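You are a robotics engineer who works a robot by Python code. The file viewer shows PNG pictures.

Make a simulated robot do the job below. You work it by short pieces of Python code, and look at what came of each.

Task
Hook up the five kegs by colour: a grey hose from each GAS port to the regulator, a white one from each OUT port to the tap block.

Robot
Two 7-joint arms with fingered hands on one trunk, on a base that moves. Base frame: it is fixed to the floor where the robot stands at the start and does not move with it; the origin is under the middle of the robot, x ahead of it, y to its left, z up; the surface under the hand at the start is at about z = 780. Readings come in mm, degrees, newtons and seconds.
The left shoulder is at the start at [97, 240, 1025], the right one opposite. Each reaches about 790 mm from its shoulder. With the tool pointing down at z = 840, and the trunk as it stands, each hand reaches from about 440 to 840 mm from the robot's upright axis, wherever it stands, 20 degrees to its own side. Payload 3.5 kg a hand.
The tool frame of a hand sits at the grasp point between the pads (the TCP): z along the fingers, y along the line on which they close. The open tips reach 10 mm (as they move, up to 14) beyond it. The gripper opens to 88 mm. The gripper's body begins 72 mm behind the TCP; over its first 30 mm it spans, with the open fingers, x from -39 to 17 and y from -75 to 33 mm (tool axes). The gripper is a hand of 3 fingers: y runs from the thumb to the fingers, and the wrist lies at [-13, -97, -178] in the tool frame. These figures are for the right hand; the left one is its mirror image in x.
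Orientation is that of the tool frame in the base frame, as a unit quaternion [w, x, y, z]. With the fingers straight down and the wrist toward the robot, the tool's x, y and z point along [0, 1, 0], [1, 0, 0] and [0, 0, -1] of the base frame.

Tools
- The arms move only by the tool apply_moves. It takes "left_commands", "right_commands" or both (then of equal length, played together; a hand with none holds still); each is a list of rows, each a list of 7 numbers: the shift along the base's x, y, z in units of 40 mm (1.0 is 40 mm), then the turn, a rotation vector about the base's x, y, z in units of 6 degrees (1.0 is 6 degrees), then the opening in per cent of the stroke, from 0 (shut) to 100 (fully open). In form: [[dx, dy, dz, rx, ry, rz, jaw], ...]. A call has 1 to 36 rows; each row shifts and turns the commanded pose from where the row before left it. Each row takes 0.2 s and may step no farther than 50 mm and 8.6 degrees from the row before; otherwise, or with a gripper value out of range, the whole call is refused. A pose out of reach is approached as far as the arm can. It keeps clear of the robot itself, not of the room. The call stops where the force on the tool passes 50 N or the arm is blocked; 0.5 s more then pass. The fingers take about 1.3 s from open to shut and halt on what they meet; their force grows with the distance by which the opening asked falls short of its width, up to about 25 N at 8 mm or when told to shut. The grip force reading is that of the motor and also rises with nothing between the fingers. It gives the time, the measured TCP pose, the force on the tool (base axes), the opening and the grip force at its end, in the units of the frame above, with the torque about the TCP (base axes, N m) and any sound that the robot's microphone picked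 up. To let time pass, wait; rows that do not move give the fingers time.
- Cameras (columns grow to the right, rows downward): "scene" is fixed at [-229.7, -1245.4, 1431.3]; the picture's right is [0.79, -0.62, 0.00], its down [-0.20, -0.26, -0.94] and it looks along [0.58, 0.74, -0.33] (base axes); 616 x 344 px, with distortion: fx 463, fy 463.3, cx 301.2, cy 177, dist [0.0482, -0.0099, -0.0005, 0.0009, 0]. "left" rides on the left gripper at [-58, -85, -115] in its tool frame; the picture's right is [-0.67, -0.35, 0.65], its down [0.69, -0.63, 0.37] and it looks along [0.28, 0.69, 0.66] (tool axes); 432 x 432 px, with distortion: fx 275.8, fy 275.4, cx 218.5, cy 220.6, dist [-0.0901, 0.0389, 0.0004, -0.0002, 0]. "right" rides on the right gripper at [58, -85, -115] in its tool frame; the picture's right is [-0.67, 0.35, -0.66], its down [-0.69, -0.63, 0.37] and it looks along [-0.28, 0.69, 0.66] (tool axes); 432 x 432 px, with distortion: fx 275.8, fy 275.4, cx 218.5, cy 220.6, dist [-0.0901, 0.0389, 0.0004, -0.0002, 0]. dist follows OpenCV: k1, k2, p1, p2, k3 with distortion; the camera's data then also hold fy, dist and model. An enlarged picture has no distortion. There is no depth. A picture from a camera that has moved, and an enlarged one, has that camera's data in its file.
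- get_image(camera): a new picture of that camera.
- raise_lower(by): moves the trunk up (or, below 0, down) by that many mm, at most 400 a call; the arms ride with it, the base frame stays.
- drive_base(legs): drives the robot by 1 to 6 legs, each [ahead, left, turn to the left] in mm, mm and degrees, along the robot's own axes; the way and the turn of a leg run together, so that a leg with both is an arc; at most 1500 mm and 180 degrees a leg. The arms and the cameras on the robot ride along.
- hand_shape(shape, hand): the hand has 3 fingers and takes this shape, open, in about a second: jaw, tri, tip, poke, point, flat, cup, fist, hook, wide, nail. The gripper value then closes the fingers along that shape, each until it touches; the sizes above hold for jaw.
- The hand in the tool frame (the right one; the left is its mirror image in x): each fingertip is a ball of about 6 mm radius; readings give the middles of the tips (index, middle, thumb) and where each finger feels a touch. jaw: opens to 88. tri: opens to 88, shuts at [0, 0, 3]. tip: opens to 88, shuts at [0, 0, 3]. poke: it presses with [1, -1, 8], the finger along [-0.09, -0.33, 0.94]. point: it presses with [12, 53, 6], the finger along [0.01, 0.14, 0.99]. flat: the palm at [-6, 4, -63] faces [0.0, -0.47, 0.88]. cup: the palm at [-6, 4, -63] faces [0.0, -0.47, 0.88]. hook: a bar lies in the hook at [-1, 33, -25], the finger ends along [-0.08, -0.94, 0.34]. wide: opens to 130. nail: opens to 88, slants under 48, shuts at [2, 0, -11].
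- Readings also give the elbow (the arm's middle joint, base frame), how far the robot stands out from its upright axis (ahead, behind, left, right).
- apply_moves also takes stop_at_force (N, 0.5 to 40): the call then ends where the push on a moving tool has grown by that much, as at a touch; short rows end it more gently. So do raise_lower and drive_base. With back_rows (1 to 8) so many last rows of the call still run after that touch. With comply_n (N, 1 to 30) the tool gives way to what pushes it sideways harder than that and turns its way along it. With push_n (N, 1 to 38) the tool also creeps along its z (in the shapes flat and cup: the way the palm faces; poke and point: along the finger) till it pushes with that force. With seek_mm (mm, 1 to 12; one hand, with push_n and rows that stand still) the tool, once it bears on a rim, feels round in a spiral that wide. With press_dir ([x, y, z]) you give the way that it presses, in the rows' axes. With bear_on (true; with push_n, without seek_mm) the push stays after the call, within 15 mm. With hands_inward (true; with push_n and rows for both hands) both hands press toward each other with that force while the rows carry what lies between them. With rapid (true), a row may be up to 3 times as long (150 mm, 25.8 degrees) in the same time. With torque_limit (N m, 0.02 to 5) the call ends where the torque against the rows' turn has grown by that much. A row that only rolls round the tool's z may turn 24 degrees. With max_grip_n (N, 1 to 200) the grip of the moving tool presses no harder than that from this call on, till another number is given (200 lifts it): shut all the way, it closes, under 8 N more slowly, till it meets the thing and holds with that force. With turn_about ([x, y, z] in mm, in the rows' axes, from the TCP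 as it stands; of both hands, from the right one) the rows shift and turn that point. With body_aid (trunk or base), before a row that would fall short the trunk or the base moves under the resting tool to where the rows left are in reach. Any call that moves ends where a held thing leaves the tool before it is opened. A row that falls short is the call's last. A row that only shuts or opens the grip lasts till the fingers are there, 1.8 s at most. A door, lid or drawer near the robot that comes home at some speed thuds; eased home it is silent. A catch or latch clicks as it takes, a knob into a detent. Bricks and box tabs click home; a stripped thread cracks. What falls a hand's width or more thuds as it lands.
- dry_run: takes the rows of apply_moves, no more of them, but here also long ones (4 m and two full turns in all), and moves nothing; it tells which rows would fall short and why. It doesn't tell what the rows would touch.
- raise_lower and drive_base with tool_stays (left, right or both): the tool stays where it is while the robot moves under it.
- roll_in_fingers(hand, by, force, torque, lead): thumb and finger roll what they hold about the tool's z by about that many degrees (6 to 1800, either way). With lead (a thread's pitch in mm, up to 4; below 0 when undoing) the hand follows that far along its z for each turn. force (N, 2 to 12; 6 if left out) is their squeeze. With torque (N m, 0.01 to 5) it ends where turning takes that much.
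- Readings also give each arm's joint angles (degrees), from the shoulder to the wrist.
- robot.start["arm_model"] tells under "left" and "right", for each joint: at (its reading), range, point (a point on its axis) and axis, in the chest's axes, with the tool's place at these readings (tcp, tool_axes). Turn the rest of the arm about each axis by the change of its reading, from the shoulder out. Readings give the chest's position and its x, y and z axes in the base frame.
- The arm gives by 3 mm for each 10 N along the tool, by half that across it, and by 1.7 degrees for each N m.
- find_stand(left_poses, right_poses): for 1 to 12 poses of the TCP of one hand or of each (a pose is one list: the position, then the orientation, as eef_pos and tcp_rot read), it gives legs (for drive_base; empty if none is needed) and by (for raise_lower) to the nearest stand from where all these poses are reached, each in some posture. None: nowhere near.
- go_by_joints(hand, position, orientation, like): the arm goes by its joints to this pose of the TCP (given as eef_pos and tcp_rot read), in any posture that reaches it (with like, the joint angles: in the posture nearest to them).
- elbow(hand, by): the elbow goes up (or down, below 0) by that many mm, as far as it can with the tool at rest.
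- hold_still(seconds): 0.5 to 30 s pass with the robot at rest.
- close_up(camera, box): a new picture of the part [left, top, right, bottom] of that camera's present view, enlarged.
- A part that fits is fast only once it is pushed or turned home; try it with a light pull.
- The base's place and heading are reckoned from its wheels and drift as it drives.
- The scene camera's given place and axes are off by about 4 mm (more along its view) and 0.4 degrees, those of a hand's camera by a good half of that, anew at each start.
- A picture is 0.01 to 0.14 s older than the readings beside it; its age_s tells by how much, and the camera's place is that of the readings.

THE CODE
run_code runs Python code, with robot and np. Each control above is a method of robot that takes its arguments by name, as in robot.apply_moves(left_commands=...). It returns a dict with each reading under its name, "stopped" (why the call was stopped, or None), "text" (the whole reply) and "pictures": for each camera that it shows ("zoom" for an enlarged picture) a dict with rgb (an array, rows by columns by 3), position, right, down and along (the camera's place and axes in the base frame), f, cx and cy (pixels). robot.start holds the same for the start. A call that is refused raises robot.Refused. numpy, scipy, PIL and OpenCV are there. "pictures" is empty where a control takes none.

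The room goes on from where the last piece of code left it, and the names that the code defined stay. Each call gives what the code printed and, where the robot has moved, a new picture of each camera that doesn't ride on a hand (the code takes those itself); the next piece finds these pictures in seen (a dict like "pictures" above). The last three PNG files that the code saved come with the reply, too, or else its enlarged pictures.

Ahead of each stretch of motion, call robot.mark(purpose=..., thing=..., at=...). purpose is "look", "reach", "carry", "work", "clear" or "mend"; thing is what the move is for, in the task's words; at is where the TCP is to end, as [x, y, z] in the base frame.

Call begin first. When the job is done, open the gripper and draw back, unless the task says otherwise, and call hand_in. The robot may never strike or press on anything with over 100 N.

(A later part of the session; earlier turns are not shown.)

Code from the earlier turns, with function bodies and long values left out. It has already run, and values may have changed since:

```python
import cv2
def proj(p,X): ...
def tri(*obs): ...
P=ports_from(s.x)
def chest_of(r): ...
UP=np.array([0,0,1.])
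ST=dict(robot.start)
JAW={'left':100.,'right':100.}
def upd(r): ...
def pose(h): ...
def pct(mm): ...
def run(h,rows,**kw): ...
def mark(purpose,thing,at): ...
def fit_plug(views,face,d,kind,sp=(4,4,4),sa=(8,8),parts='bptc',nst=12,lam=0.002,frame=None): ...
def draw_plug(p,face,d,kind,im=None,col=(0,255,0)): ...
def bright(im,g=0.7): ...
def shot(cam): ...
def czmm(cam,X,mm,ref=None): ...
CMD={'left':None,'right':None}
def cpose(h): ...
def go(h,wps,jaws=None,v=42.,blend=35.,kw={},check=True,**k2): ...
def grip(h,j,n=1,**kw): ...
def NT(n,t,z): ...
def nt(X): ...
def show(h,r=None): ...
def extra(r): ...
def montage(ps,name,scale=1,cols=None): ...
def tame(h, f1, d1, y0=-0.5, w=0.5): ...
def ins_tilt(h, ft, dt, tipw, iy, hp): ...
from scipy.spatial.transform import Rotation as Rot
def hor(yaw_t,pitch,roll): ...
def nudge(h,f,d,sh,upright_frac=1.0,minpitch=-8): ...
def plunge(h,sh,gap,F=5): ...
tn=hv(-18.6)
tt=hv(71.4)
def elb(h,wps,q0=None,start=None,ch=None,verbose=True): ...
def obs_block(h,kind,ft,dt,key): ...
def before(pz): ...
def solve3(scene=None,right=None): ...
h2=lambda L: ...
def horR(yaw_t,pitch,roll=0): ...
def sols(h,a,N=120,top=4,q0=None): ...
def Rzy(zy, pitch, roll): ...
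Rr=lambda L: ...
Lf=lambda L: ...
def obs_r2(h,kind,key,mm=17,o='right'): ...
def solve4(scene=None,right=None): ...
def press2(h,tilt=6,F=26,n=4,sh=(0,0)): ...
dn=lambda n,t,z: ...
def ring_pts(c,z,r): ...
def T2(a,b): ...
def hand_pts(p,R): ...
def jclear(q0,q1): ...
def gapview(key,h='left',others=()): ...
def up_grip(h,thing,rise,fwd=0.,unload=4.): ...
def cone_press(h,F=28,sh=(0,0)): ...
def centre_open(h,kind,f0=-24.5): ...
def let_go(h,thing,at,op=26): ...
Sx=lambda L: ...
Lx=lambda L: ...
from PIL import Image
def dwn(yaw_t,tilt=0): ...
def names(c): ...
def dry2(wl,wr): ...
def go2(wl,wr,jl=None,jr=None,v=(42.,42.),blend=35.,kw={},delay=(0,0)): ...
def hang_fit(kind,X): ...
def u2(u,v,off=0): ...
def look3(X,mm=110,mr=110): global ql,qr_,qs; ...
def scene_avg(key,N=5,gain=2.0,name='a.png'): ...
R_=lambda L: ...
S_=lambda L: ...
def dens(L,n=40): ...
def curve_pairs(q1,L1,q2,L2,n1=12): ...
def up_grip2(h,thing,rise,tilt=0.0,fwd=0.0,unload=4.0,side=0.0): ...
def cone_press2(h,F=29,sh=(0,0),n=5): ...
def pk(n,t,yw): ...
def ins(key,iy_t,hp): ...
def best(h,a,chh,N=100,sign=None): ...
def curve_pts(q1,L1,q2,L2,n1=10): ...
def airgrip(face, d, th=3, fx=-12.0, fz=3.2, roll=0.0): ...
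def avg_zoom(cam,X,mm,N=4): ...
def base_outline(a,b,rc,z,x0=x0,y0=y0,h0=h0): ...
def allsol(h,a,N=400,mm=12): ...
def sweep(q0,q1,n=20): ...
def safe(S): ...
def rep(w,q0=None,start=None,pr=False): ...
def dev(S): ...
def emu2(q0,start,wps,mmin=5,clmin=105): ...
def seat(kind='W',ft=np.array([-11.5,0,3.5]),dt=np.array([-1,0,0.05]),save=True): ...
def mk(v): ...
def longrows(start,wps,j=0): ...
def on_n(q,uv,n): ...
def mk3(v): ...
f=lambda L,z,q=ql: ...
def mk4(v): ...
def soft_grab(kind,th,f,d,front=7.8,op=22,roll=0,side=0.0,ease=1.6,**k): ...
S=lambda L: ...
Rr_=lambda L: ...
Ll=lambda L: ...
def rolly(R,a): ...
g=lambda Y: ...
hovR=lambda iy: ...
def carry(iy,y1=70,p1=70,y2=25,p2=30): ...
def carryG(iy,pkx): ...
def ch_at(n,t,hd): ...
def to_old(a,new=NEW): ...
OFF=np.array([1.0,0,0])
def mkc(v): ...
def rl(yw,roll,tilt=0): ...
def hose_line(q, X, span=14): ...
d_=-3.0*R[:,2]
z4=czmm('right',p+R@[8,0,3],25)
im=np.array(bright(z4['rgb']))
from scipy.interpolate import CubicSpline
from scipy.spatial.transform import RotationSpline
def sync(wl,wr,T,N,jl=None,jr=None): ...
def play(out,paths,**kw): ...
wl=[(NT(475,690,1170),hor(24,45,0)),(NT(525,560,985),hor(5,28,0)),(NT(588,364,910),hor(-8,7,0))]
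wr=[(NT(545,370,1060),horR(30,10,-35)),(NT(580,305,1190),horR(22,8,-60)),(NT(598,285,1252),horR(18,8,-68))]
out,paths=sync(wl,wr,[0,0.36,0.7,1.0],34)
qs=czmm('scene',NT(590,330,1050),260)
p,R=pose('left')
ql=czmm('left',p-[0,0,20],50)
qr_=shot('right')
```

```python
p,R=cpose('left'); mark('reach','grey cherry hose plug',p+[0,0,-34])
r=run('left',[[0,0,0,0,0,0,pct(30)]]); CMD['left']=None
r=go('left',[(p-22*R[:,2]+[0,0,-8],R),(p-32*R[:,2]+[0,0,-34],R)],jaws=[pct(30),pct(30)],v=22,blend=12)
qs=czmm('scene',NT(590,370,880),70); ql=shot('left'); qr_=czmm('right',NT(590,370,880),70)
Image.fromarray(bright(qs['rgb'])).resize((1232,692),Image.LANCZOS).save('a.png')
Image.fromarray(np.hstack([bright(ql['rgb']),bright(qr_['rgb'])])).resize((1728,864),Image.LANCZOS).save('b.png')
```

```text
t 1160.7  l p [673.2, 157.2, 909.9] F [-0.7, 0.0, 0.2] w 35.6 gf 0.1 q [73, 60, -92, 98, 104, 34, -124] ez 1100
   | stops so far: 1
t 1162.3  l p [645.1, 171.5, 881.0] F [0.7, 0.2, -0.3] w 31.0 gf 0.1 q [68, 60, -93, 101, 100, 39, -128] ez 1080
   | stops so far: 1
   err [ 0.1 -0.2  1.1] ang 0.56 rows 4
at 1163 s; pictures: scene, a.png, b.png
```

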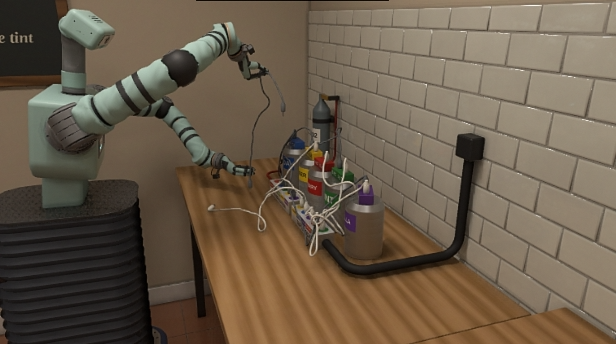

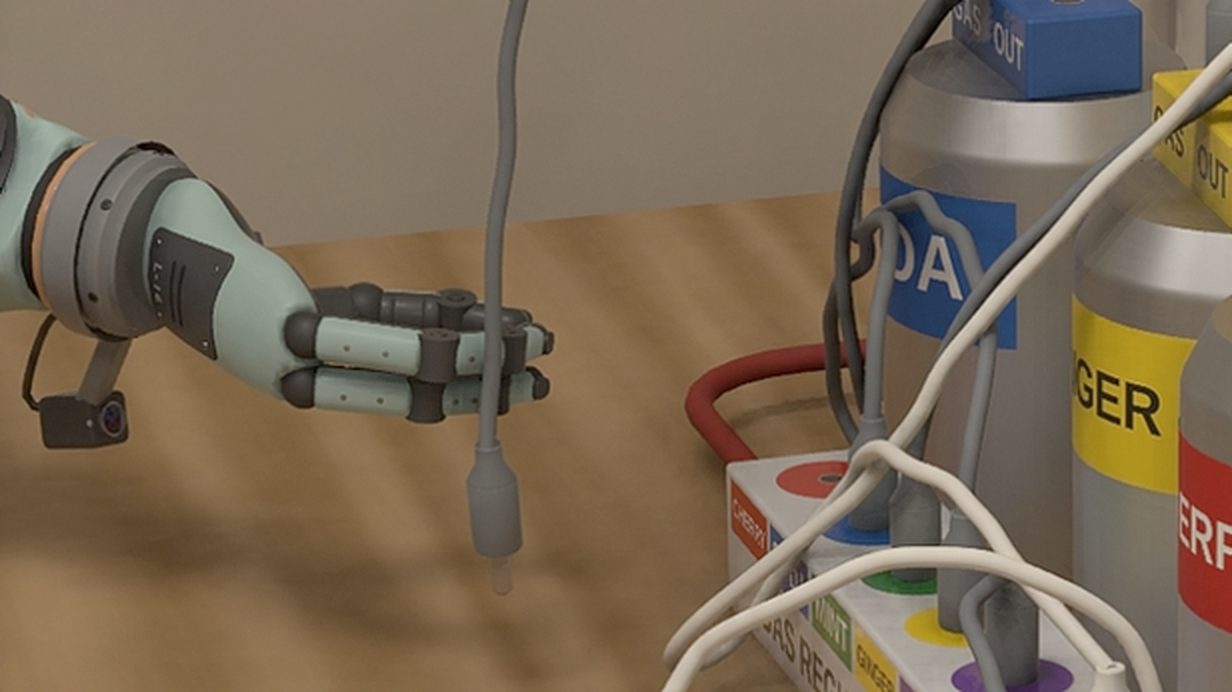

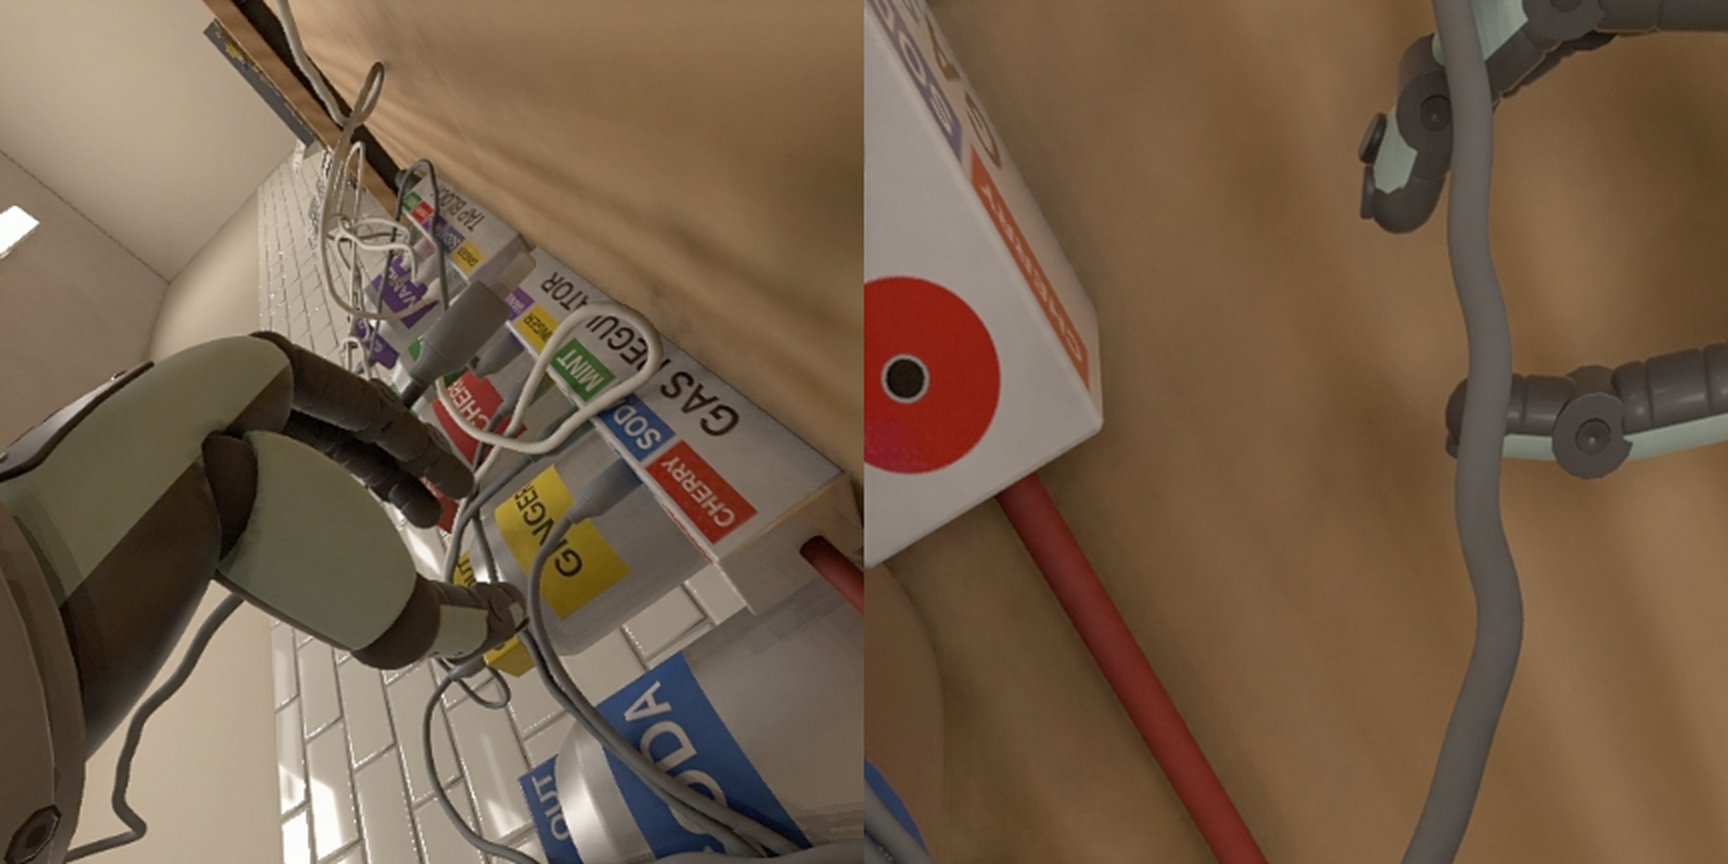

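```python
def meas(X0,kind='G',cams=('left','scene'),sp=(10,10,8),mm=50):
    vs=[czmm(c,X0+[0,0,10],mm) for c in cams]
    fc,dd,sc=fit_plug(vs,X0,-UP,kind,sp=sp,sa=(5,5))
    print('t %.1f'%ST['t'],nt(fc).round(1),'d',(dd@tn).round(3),(dd@tt).round(3),'sc %.2f'%sc)
    montage([np.array(bright(draw_plug(q_,fc,dd,kind),0.8)) for q_ in vs],'a.png',1.3); return fc,dd
s1=qs['rgb'].shape[1]/1232
X0,e=tri((qs,(497*s1,548*s1)),(ql,(492/2,300/2))); print(nt(X0).round(1),e)
r=upd(robot.hold_still(seconds=2.0))
fc,dd=meas(X0)
```

```text
[535.5 316.2 832.6] [0.6, 0.6]
t 1167.5 [535.1 321.6 830.9] d -0.012 0.019 sc 0.43
at 1167 s; pictures: scene, a.png
```

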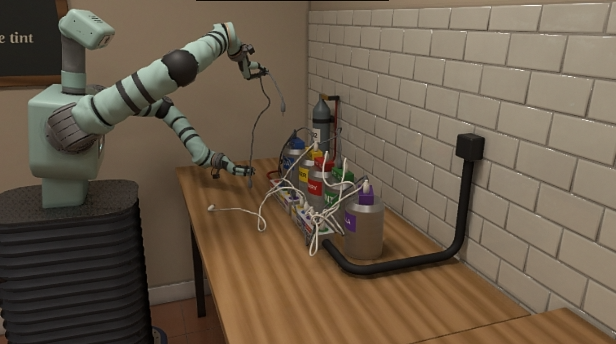

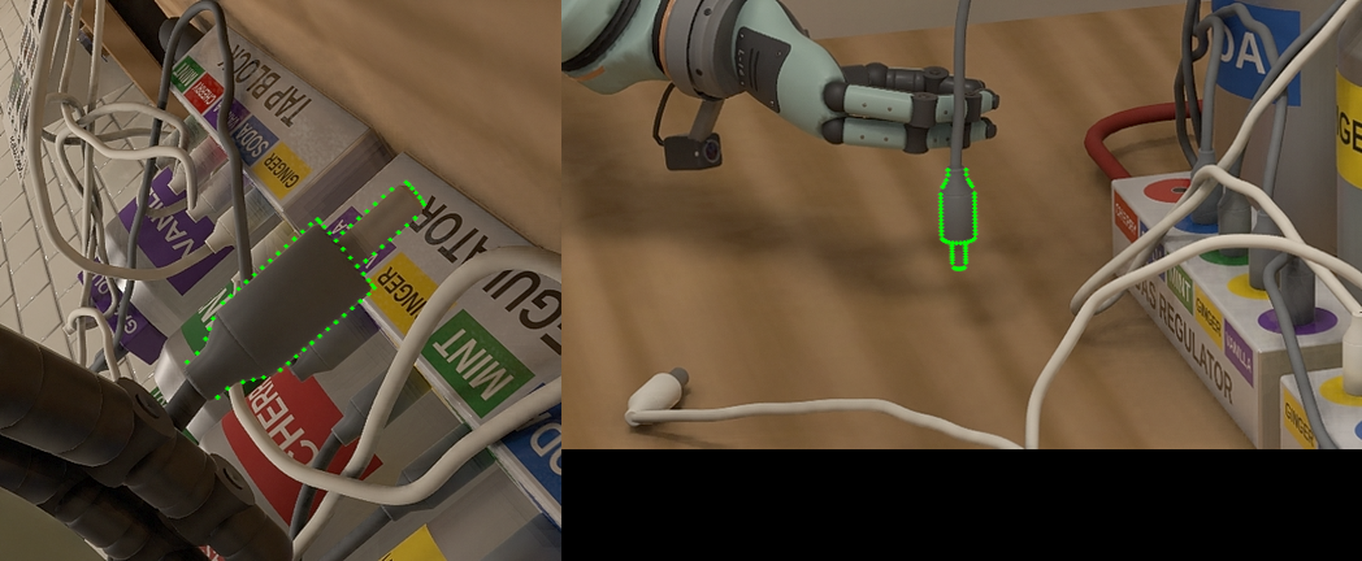

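```python
p,R=cpose('right'); Rl=hor(-9,5.5,0); FT=np.array([-10.8,-0.5,3.2]); fc2=fc+[0,0,35]
pl=fc2-Rl@FT
Lw=[(NT(508,372,880),Rl),(pl-30*Rl[:,2],Rl)]; Rw=[(p+[0,0,35],R)]
mark('reach','grey cherry hose plug',pl)
r=go2(Lw,Rw,jl=[pct(28),pct(27)],jr=[0],v=(24.,8.),blend=20.)
fc,dd=meas(fc2,sp=(6,6,4),mm=40); fc_b,dd=meas(fc,sp=(3,3,2),mm=40)
```

```text
t 1169.3  l p [580.0, 147.1, 880.3] F [-0.3, 0.6, 0.0] w 28.2 gf 0.0 q [66, 57, -93, 111, 107, 47, -146] ez 1064
t 1169.3  r p [658.0, 80.4, 1287.7] F [0.1, -0.1, 0.2] w 0.2 gf 20.4 q [125, 37, -76, 66, 118, -72, -106] ez 1316
   | stops so far: 1
rows 7
t 1169.3 [529.9 311.  860.8] d -0.014 0.001 sc 0.26
t 1169.3 [530.5 310.7 860.9] d -0.019 -0.007 sc 0.30
at 1174 s; pictures: scene, a.png
```

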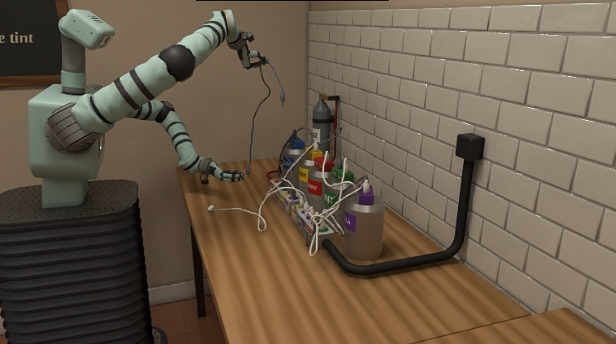

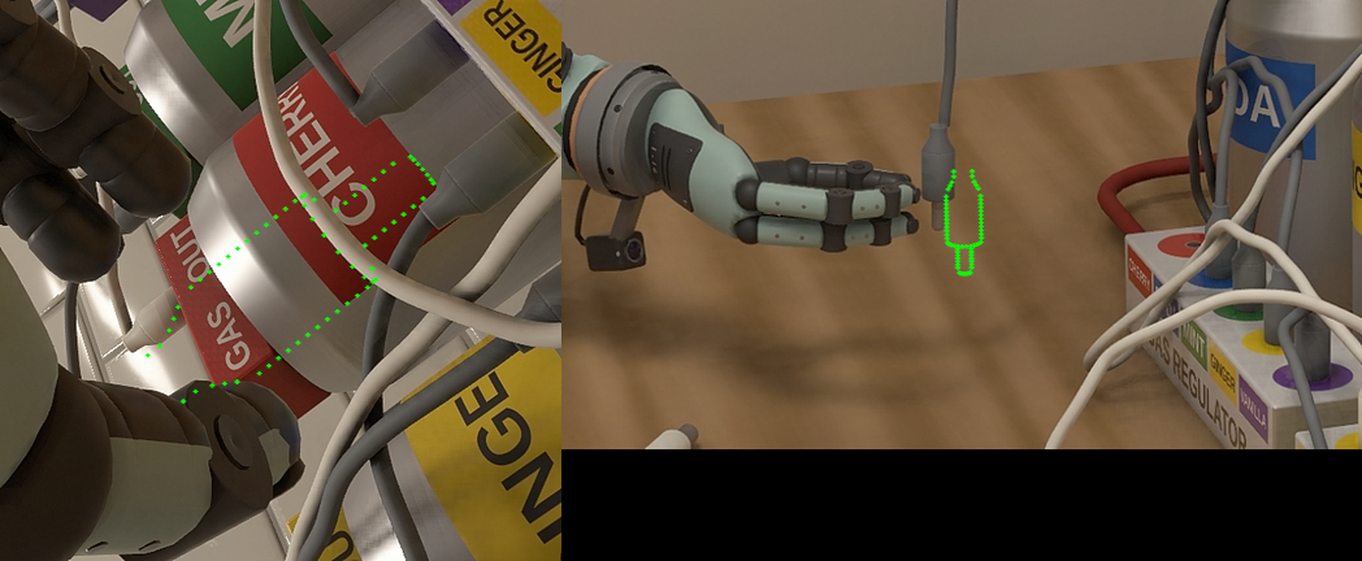

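```python
ims=[]
for i in range(3):
    qs=czmm('scene',NT(540,350,880),50); ql=shot('left'); ims.append(np.hstack([cv2.resize(np.array(bright(qs['rgb'])),(770,432)),np.array(bright(ql['rgb']))]))
    if i<2: upd(robot.hold_still(seconds=0.5))
Image.fromarray(np.vstack(ims)).save('a.png'); print(ST['t'])
```

```text
1179.1
at 1180 s; pictures: scene, a.png
```

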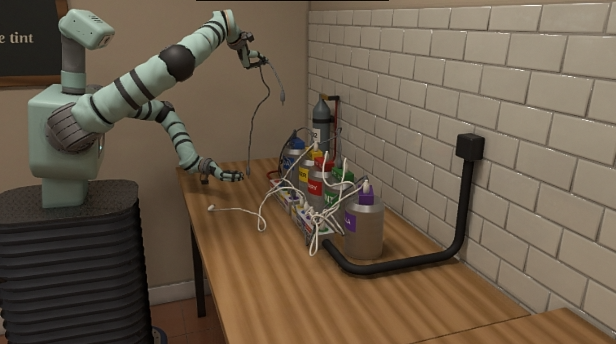

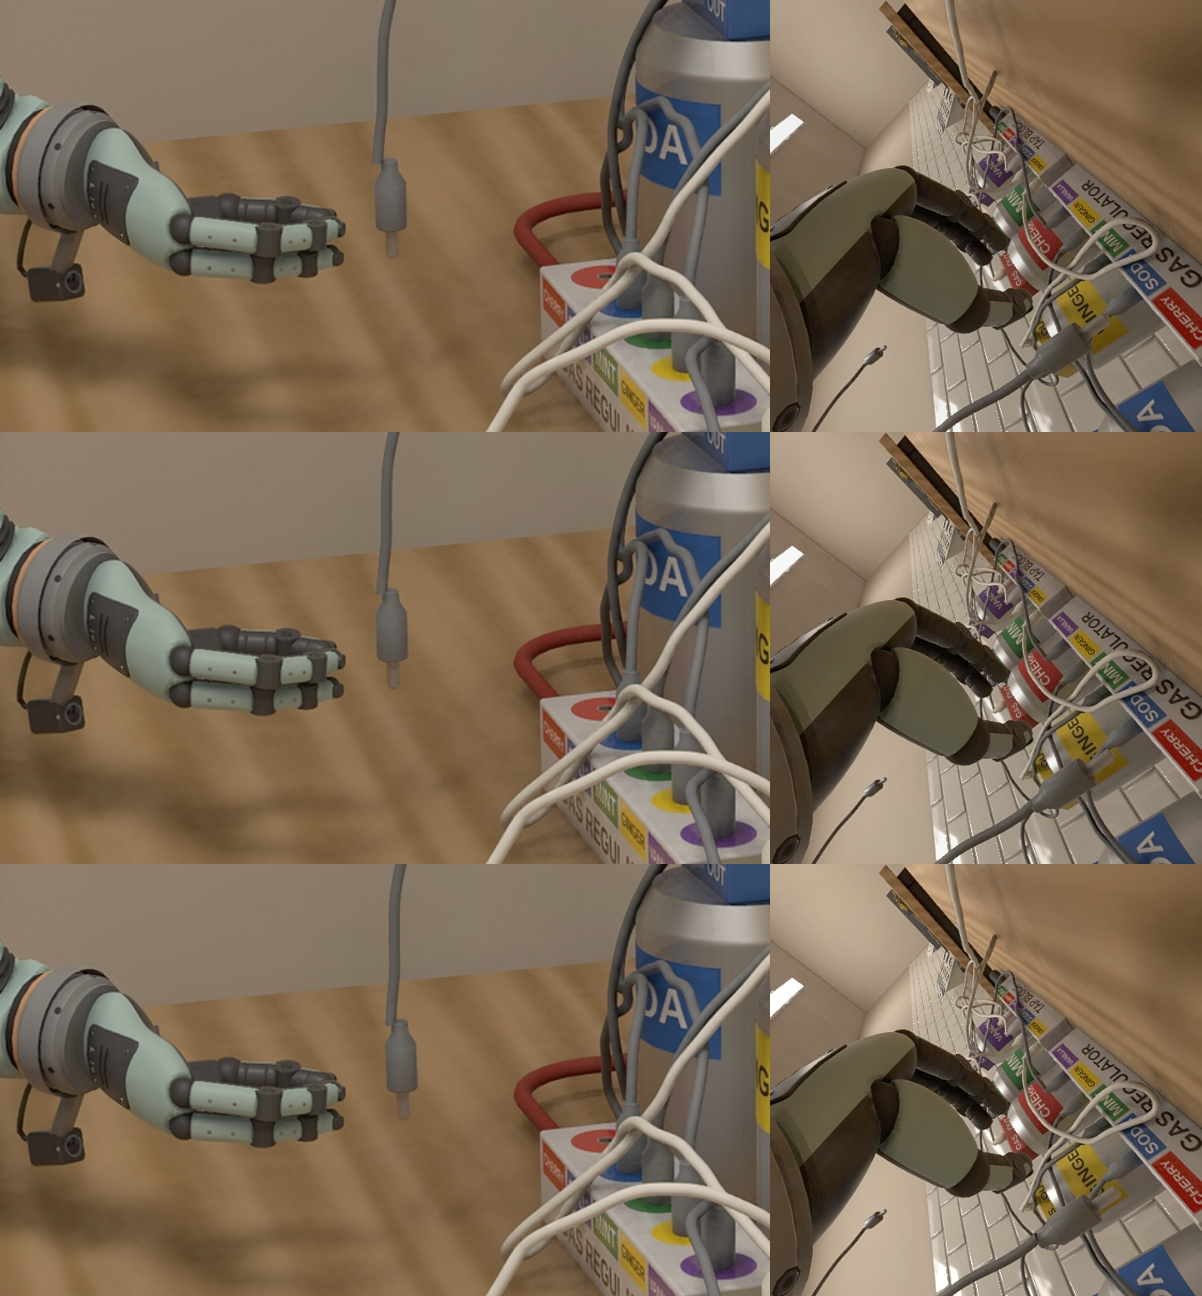

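```python
upd(robot.hold_still(seconds=8.0))
X0=NT(535,372,868); S_=[]
for i in range(4):
    S_.append([czmm(c,X0+[0,0,10],45) for c in('left','scene')])
for vs in S_:
    fc,dd,sc=fit_plug(vs,X0,-UP,'G',sp=(8,10,5),sa=(4,4)); print(nt(fc).round(1),'sc %.2f'%sc)
montage([np.array(bright(draw_plug(q_,fc,dd,'G'),0.8)) for q_ in vs],'a.png',1.3)
```

```text
[548.3 367.  864.8] sc 0.45
[548.1 367.1 865.1] sc 0.44
[548.3 367.  864.9] sc 0.45
[548.4 367.  864.4] sc 0.45
at 1191 s; pictures: scene, a.png
```

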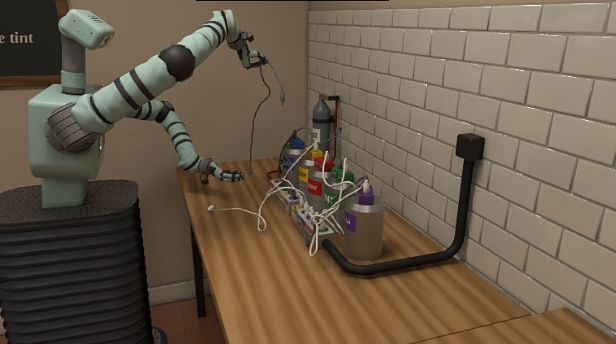

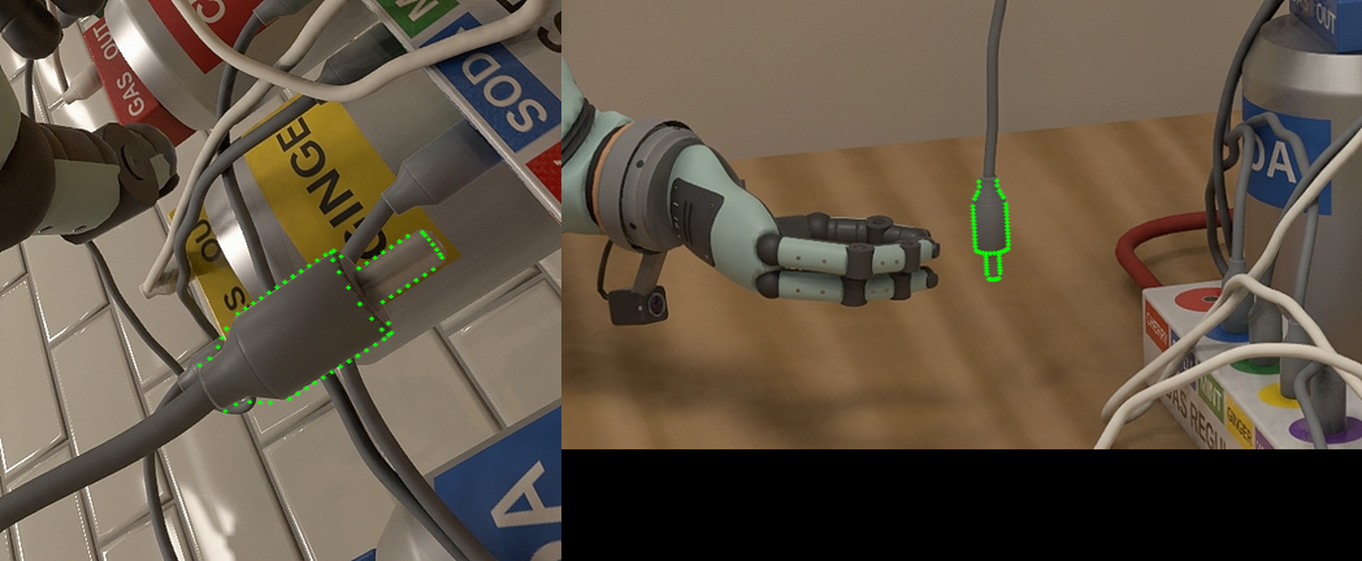

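```python
pl=fc-Rl@FT
mark('reach','grey cherry hose plug',pl)
r=go('left',[(pl-24*Rl[:,2],Rl)],jaws=[pct(29)],v=24)
S_=[]
for i in range(3):
    S_.append([czmm(c,fc+[0,0,10],40) for c in('left','scene')])
    if i<2: upd(robot.hold_still(seconds=0.5))
Fs=[]
for vs in S_:
    f_,dd,sc=fit_plug(vs,fc,-UP,'G',sp=(6,6,3),sa=(3,3)); print(nt(f_).round(1),'sc %.2f'%sc); Fs.append(f_)
montage([np.array(bright(draw_plug(q_,f_,dd,'G'),0.8)) for q_ in vs],'a.png',1.3)
```

```text
t 1192.2  l p [614.6, 184.7, 877.8] F [-1.3, -0.4, 0.2] w 28.8 gf 0.1 q [65, 62, -93, 106, 97, 43, -132] ez 1078
   | stops so far: 1
   err [1.1 0.2 0.1] ang 0.22 rows 4
[548.5 367.9 864.9] sc 0.48
[548.3 367.7 864.8] sc 0.48
[548.4 367.8 864.8] sc 0.47
at 1194 s; pictures: scene, a.png
```

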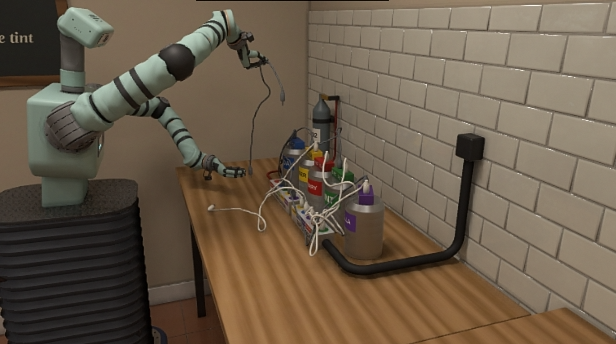

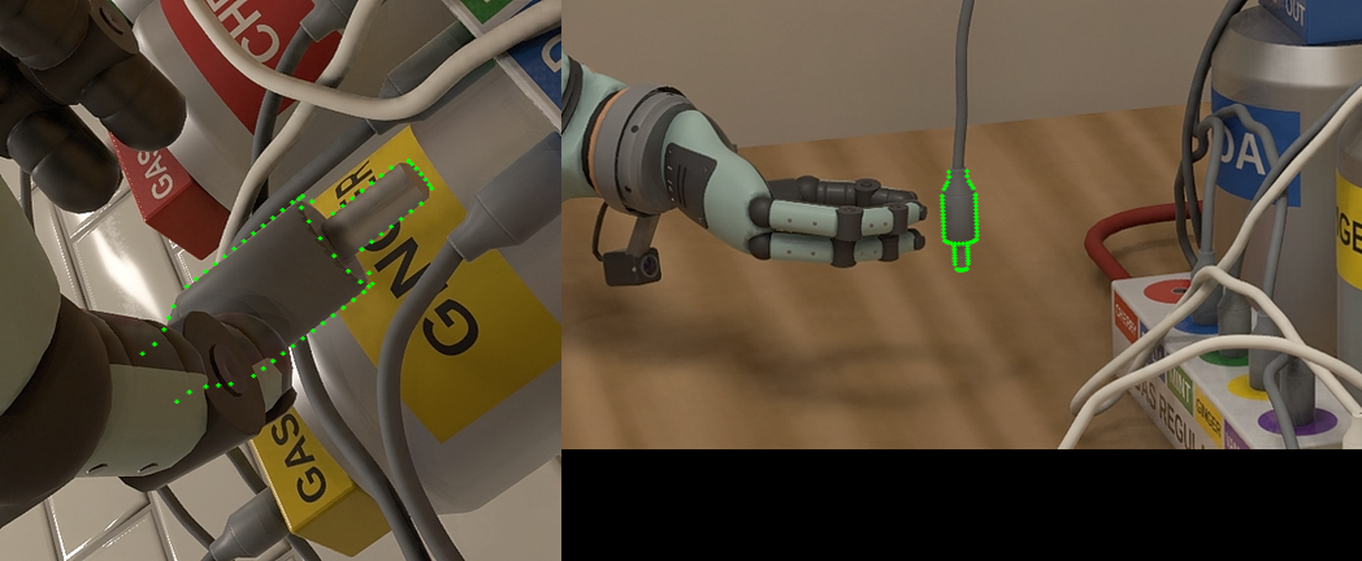

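```python
fc=np.mean(Fs,0); FT=np.array([-10.8,-0.5,2.4]); pl=fc-Rl@FT
r=go('left',[(pl,Rl)],jaws=[pct(23)],v=14)
p,R=pose('left')
vs=[czmm('left',fc+[0,0,8],28),czmm('scene',fc+[0,0,8],20),avg_zoom('right',fc+[0,0,12],30)]
fc3,dd,sc=fit_plug(vs[:2],fc,-UP,'G',sp=(3,3,3),sa=(3,3))
print('in tool',((fc3-p)@R).round(1),(dd@R).round(3),sc, ST['left_fingertips'])
f1,d1,s_=seat('G',ft=(fc3-p)@R,dt=dd@R,save=False)
ims=[]
for q_ in vs:
    im=np.array(bright(draw_plug(q_,fc3,dd,'G'),0.8))
    for T_ in ST['left_fingertips']:
        u=proj(q_,(p+R@np.array(T_))[None])[0]; cv2.circle(im,(int(u[0]),int(u[1])),2,(255,0,0),-1)
    ims.append(im)
montage(ims[:2],'a.png',1.6); Image.fromarray(ims[2]).resize((1000,1000),Image.LANCZOS).save('b.png')
```

```text
t 1194.7  l p [635.6, 171.9, 876.2] F [-0.5, 0.5, 0.8] w 23.1 gf 0.1 q [66, 59, -92, 101, 95, 40, -127] ez 1077
   | stops so far: 1
   err [-0.  -2.   0.4] ang 0.19 rows 2
in tool [-11.4  -4.5   0.4] [-1.    0.08  0.02] 0.3813869607036039 [[-4.7, 13.5, 3.1], [8.4, 17.2, 3.1], [-0.2, -14.9, 1.5]]
inhand [-10.09   0.45   2.27] yaw 4.8 pitch 2.1 z0 1.9 y0 -0.4 sc 0.210 [0.62]
   seat 2.4 pitch 2.1
at 1197 s; pictures: scene, a.png, b.png
```

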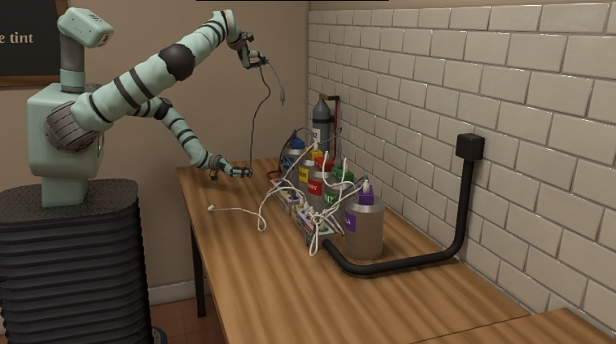

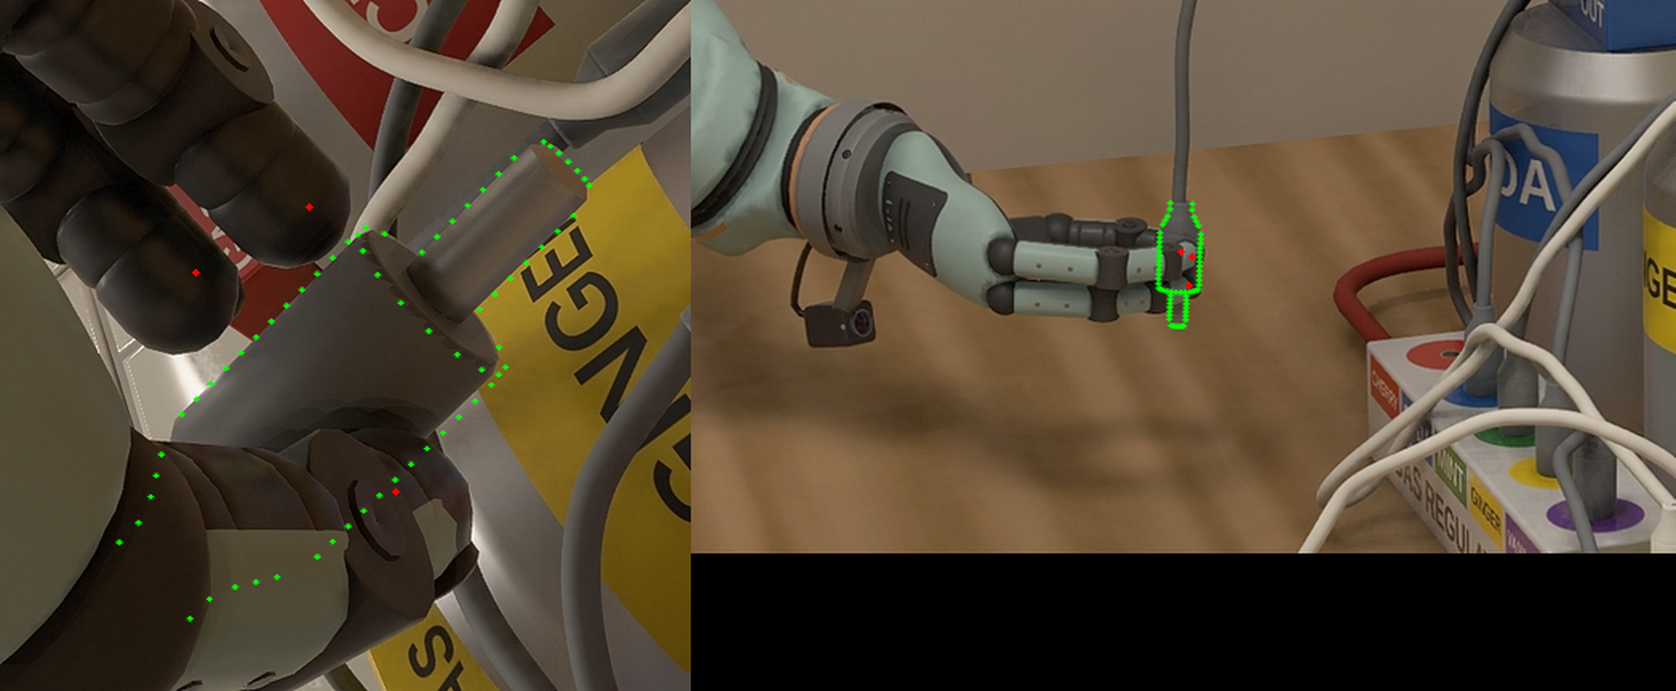

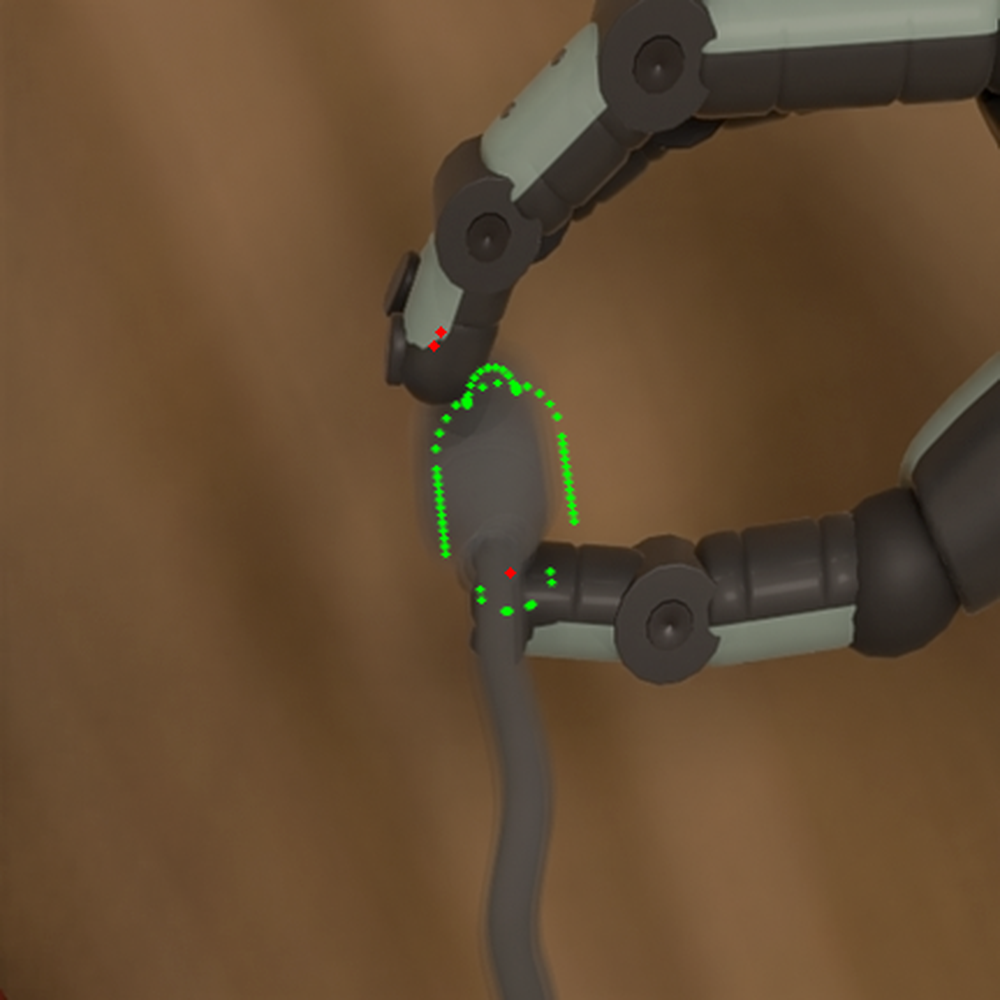

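```python
r=run('left',[[0,0,0,0,0,0,0]],max_grip_n=6)
f1,d1,s_=seat('G',ft=np.array([-10.5,0,3.3]),dt=np.array([-1,0,0.09]))
print(f1.round(1),d1.round(3),ST['left_fingertips'])
```

```text
t 1198.7  l p [635.4, 172.1, 876.1] F [0.2, 0.9, 0.5] w 9.5 gf 6.0 q [66, 59, -92, 101, 96, 40, -127] ez 1077
   | left_touch: [[-5.7, 6.3, 2.8], [9.5, 6.0, 4.2], [-0.3, -7.8, 3.3]]
   | stops so far: 1
inhand [-10.13   0.22   3.16] yaw 5.4 pitch 3.0 z0 2.6 y0 -0.7 sc 0.209 [0.72]
   seat 3.7 pitch 3.0
[-10.1   0.2   3.2] [-0.99  0.09  0.05] [[-4.7, 11.2, 3.6], [8.7, 10.0, 4.2], [-0.7, -13.2, 3.0]]
at 1199 s; pictures: scene, a.png
```

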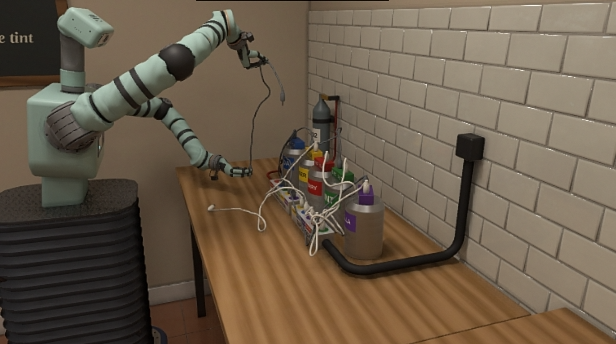

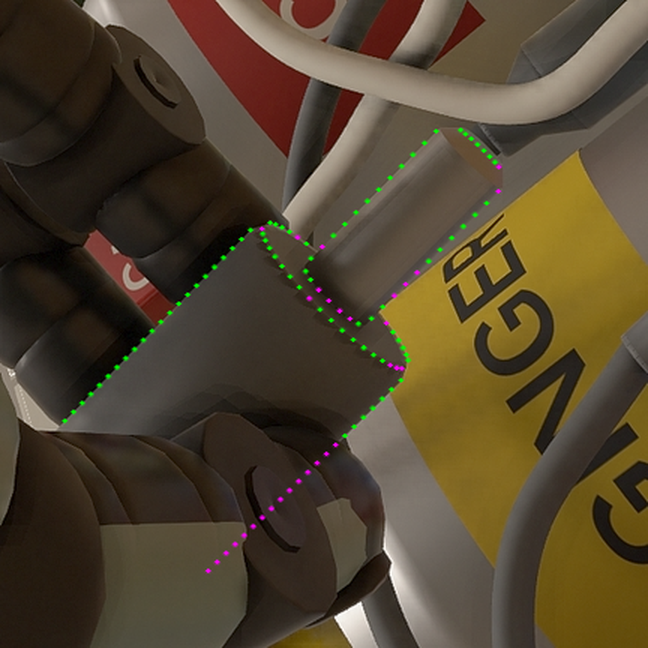

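```python
FT=tame('left',f1,d1); DT=d1; key='Rcherry'
hov,tau=ins_tilt('left',FT,DT,P[key]+OFF+[0,0,11],-9-18.6,5.0); print('tau',tau)
p,R=cpose('right')
Lw=[(hov[0]+dn(-22,2,9),hov[1]),hov]; Rw=[(p+dn(45,0,-38),R)]
mark('carry','grey cherry hose to the regulator',hov[0])
r=go2(Lw,Rw,jl=[0,0],jr=[0],v=(24.,12.),blend=14.,kw=dict(max_grip_n=13))
f2,d1=obs_block('left','G',FT,DT,key); obs_r2('left','G',key,mm=25)
```

```text
tau 2.0061299254122935
t 1200.4  l p [731.8, 124.1, 867.7] F [0.3, -0.6, -0.9] w 8.8 gf 12.8 q [74, 45, -96, 71, 81, 33, -101] ez 1072
t 1200.4  r p [701.2, 66.5, 1249.1] F [-0.7, -0.2, -0.6] w 0.2 gf 13.3 q [120, 31, -75, 56, 114, -68, -114] ez 1289
   | left_touch: [[-5.4, 6.1, 2.7], [8.5, 5.4, 3.0], [0.2, -8.8, 2.3]]
   | stops so far: 1
rows 7
inhand [-11.05  -1.15   2.55] yaw 1.8 pitch 2.5 z0 2.1 y0 -1.5 sc 0.204 [0.68]
dir [-0.01, 0.067, -0.998]
label: lateral 1.0 dz 0.2 sc 30.0 dir [0.9, 0.44, 0.0]
tip-port model [ 1.5  1.5 10.4] pitch 4.8
scene: tip px [375. 319.] hole px [372. 459.]
right: tip px [385. 484.] hole px [377. 336.]
at 1202 s; pictures: scene, a.png, b.png
```

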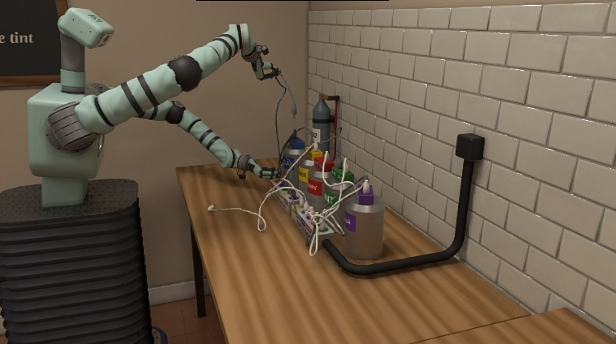

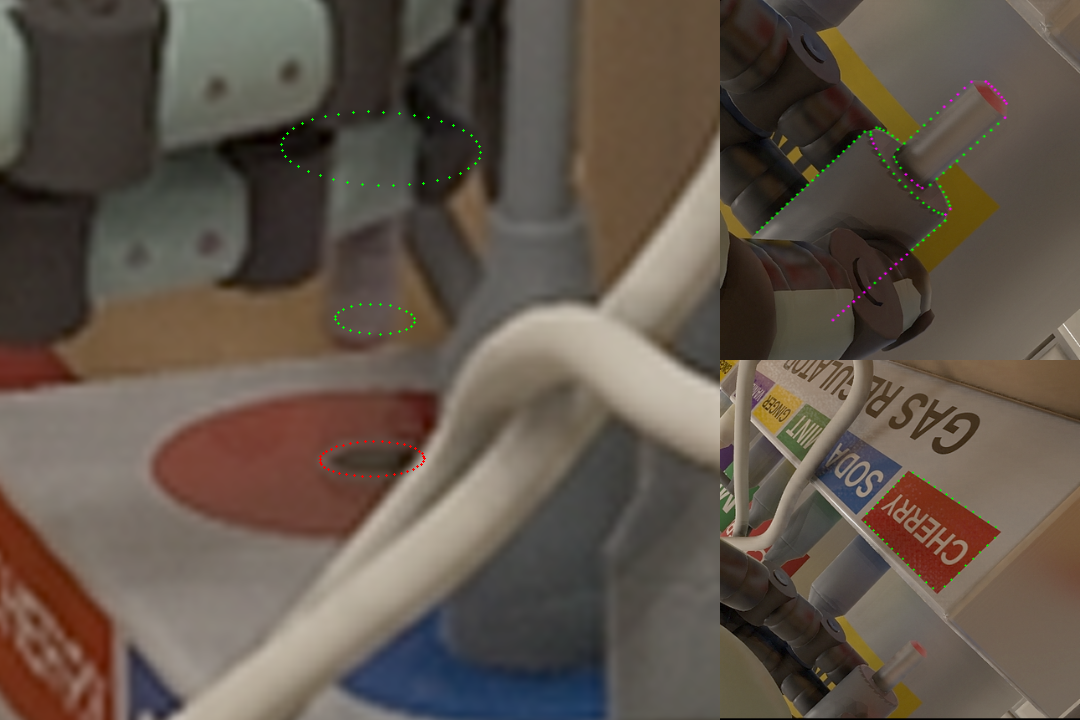

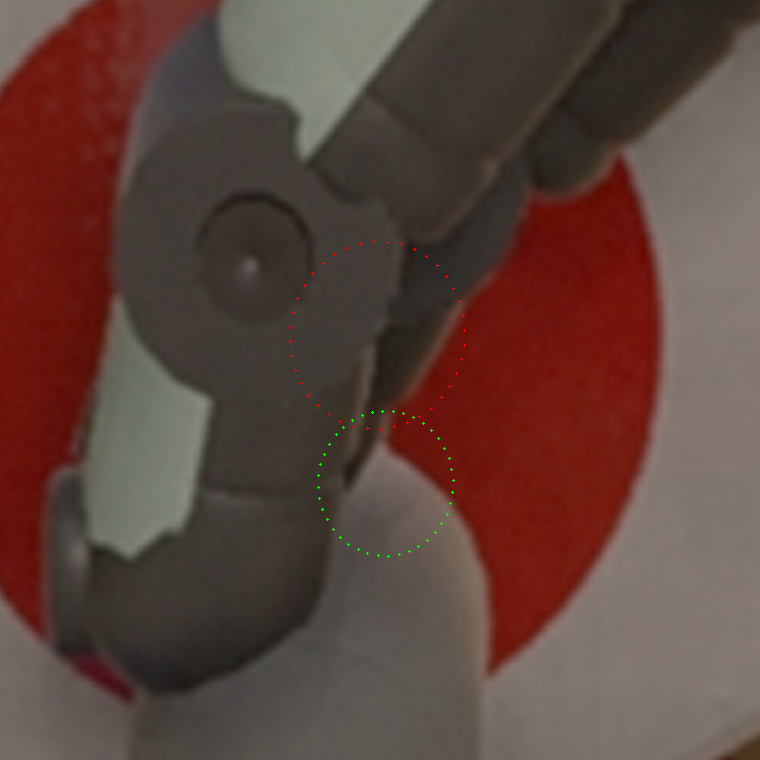

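```python
x,e=solve3(scene=((365,331),(371,459)))
r=nudge('left',f2,d1,[-e[0],-e[1],-(e[2]-6.0)],upright_frac=0.7,minpitch=4.0); OFF=OFF-x; FT=tame('left',f2,d1); DT=d1
f2,d1=obs_block('left','G',FT,DT,key)
```

```text
resid [-1.  -0.3 -0.5] fit err [-0.1 -0.3  0.  -0.3] tip-hole [ 0.5  1.2 10. ]
t 1203.0  l p [732.9, 122.2, 864.4] F [0.0, -0.5, 0.4] w 9.3 gf 12.6 q [73, 44, -96, 70, 78, 36, -99] ez 1064
   | left_touch: [[-6.4, 7.5, 2.8], [9.4, 6.0, 2.9], [-0.1, -9.1, 3.6]]
   | stops so far: 1
inhand [-12.9   -0.88   1.62] yaw 3.3 pitch 2.6 z0 1.0 y0 -1.6 sc 0.202 [0.71]
dir [-0.025, 0.007, -1.0]
label: lateral 0.2 dz -1.2 sc 30.0 dir [0.89, 0.45, 0.0]
tip-port model [ 0.3 -1.8  4.8] pitch 4.1
scene: tip px [387. 398.] hole px [372. 459.]
at 1203 s; pictures: scene, a.png
```

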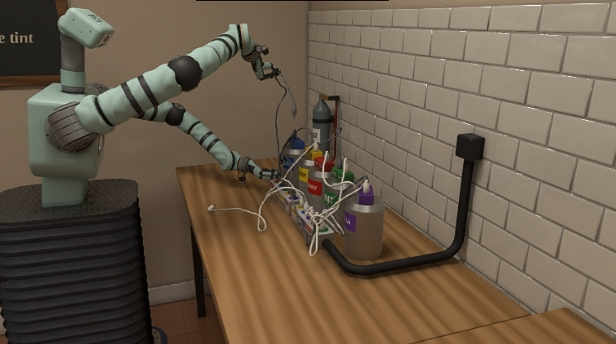

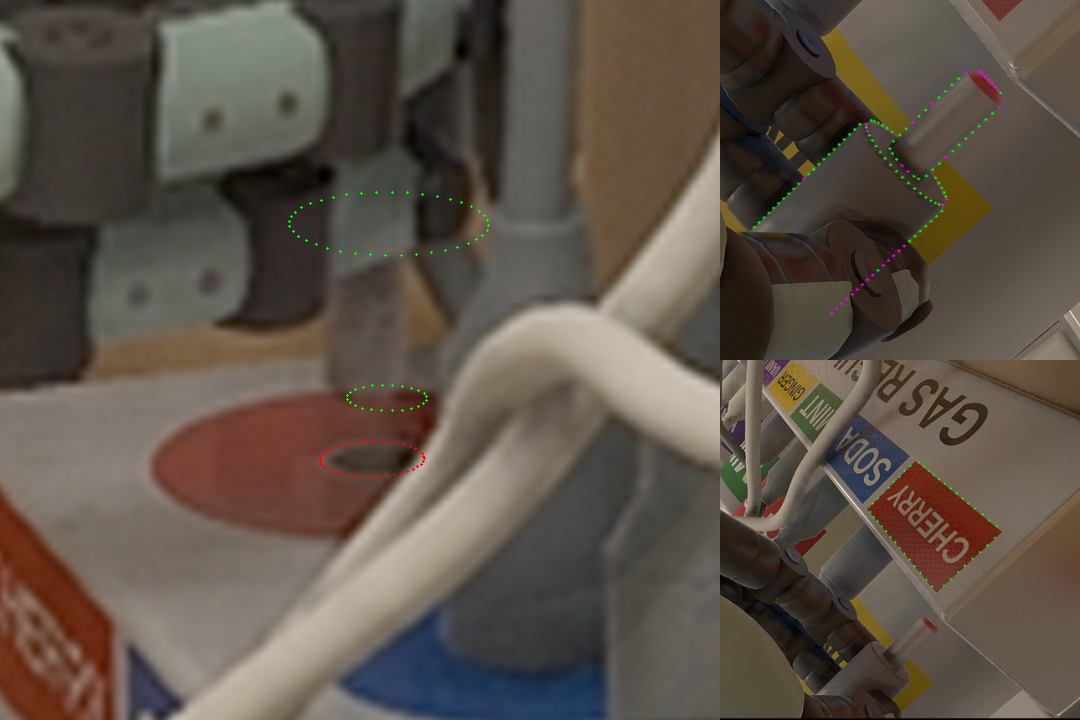

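```python
x,e=solve3(scene=((366,385),(371,459)))
mark('work','grey cherry hose into the regulator',pose('left')[0]-[0,0,22])
dep=plunge('left',-e[:2],e[2],F=4)
gapview(key)
```

```text
resid [-1.   1.4  1.1] fit err [-0.  -0.1  0.  -0.1] tip-hole [-0.6 -0.4  5.9]
t 1204.7 stopped in row 6 (left hand): the force on the tool changed by as much as was asked; the commanded pose now lies on the row's line, as far along as the tool got l p [733.0, 123.4, 852.0] F [-0.3, 0.7, -0.5] w 9.3 gf 13.4 q [72, 43, -96, 67, 76, 37, -98] ez 1054
   | left_touch: [[-6.4, 6.7, 3.6], [8.2, 5.8, 3.4], [-2.0, -8.5, 2.7]]
   | stops so far: 1
depth 6.5
at 1205 s; pictures: scene, a.png
```

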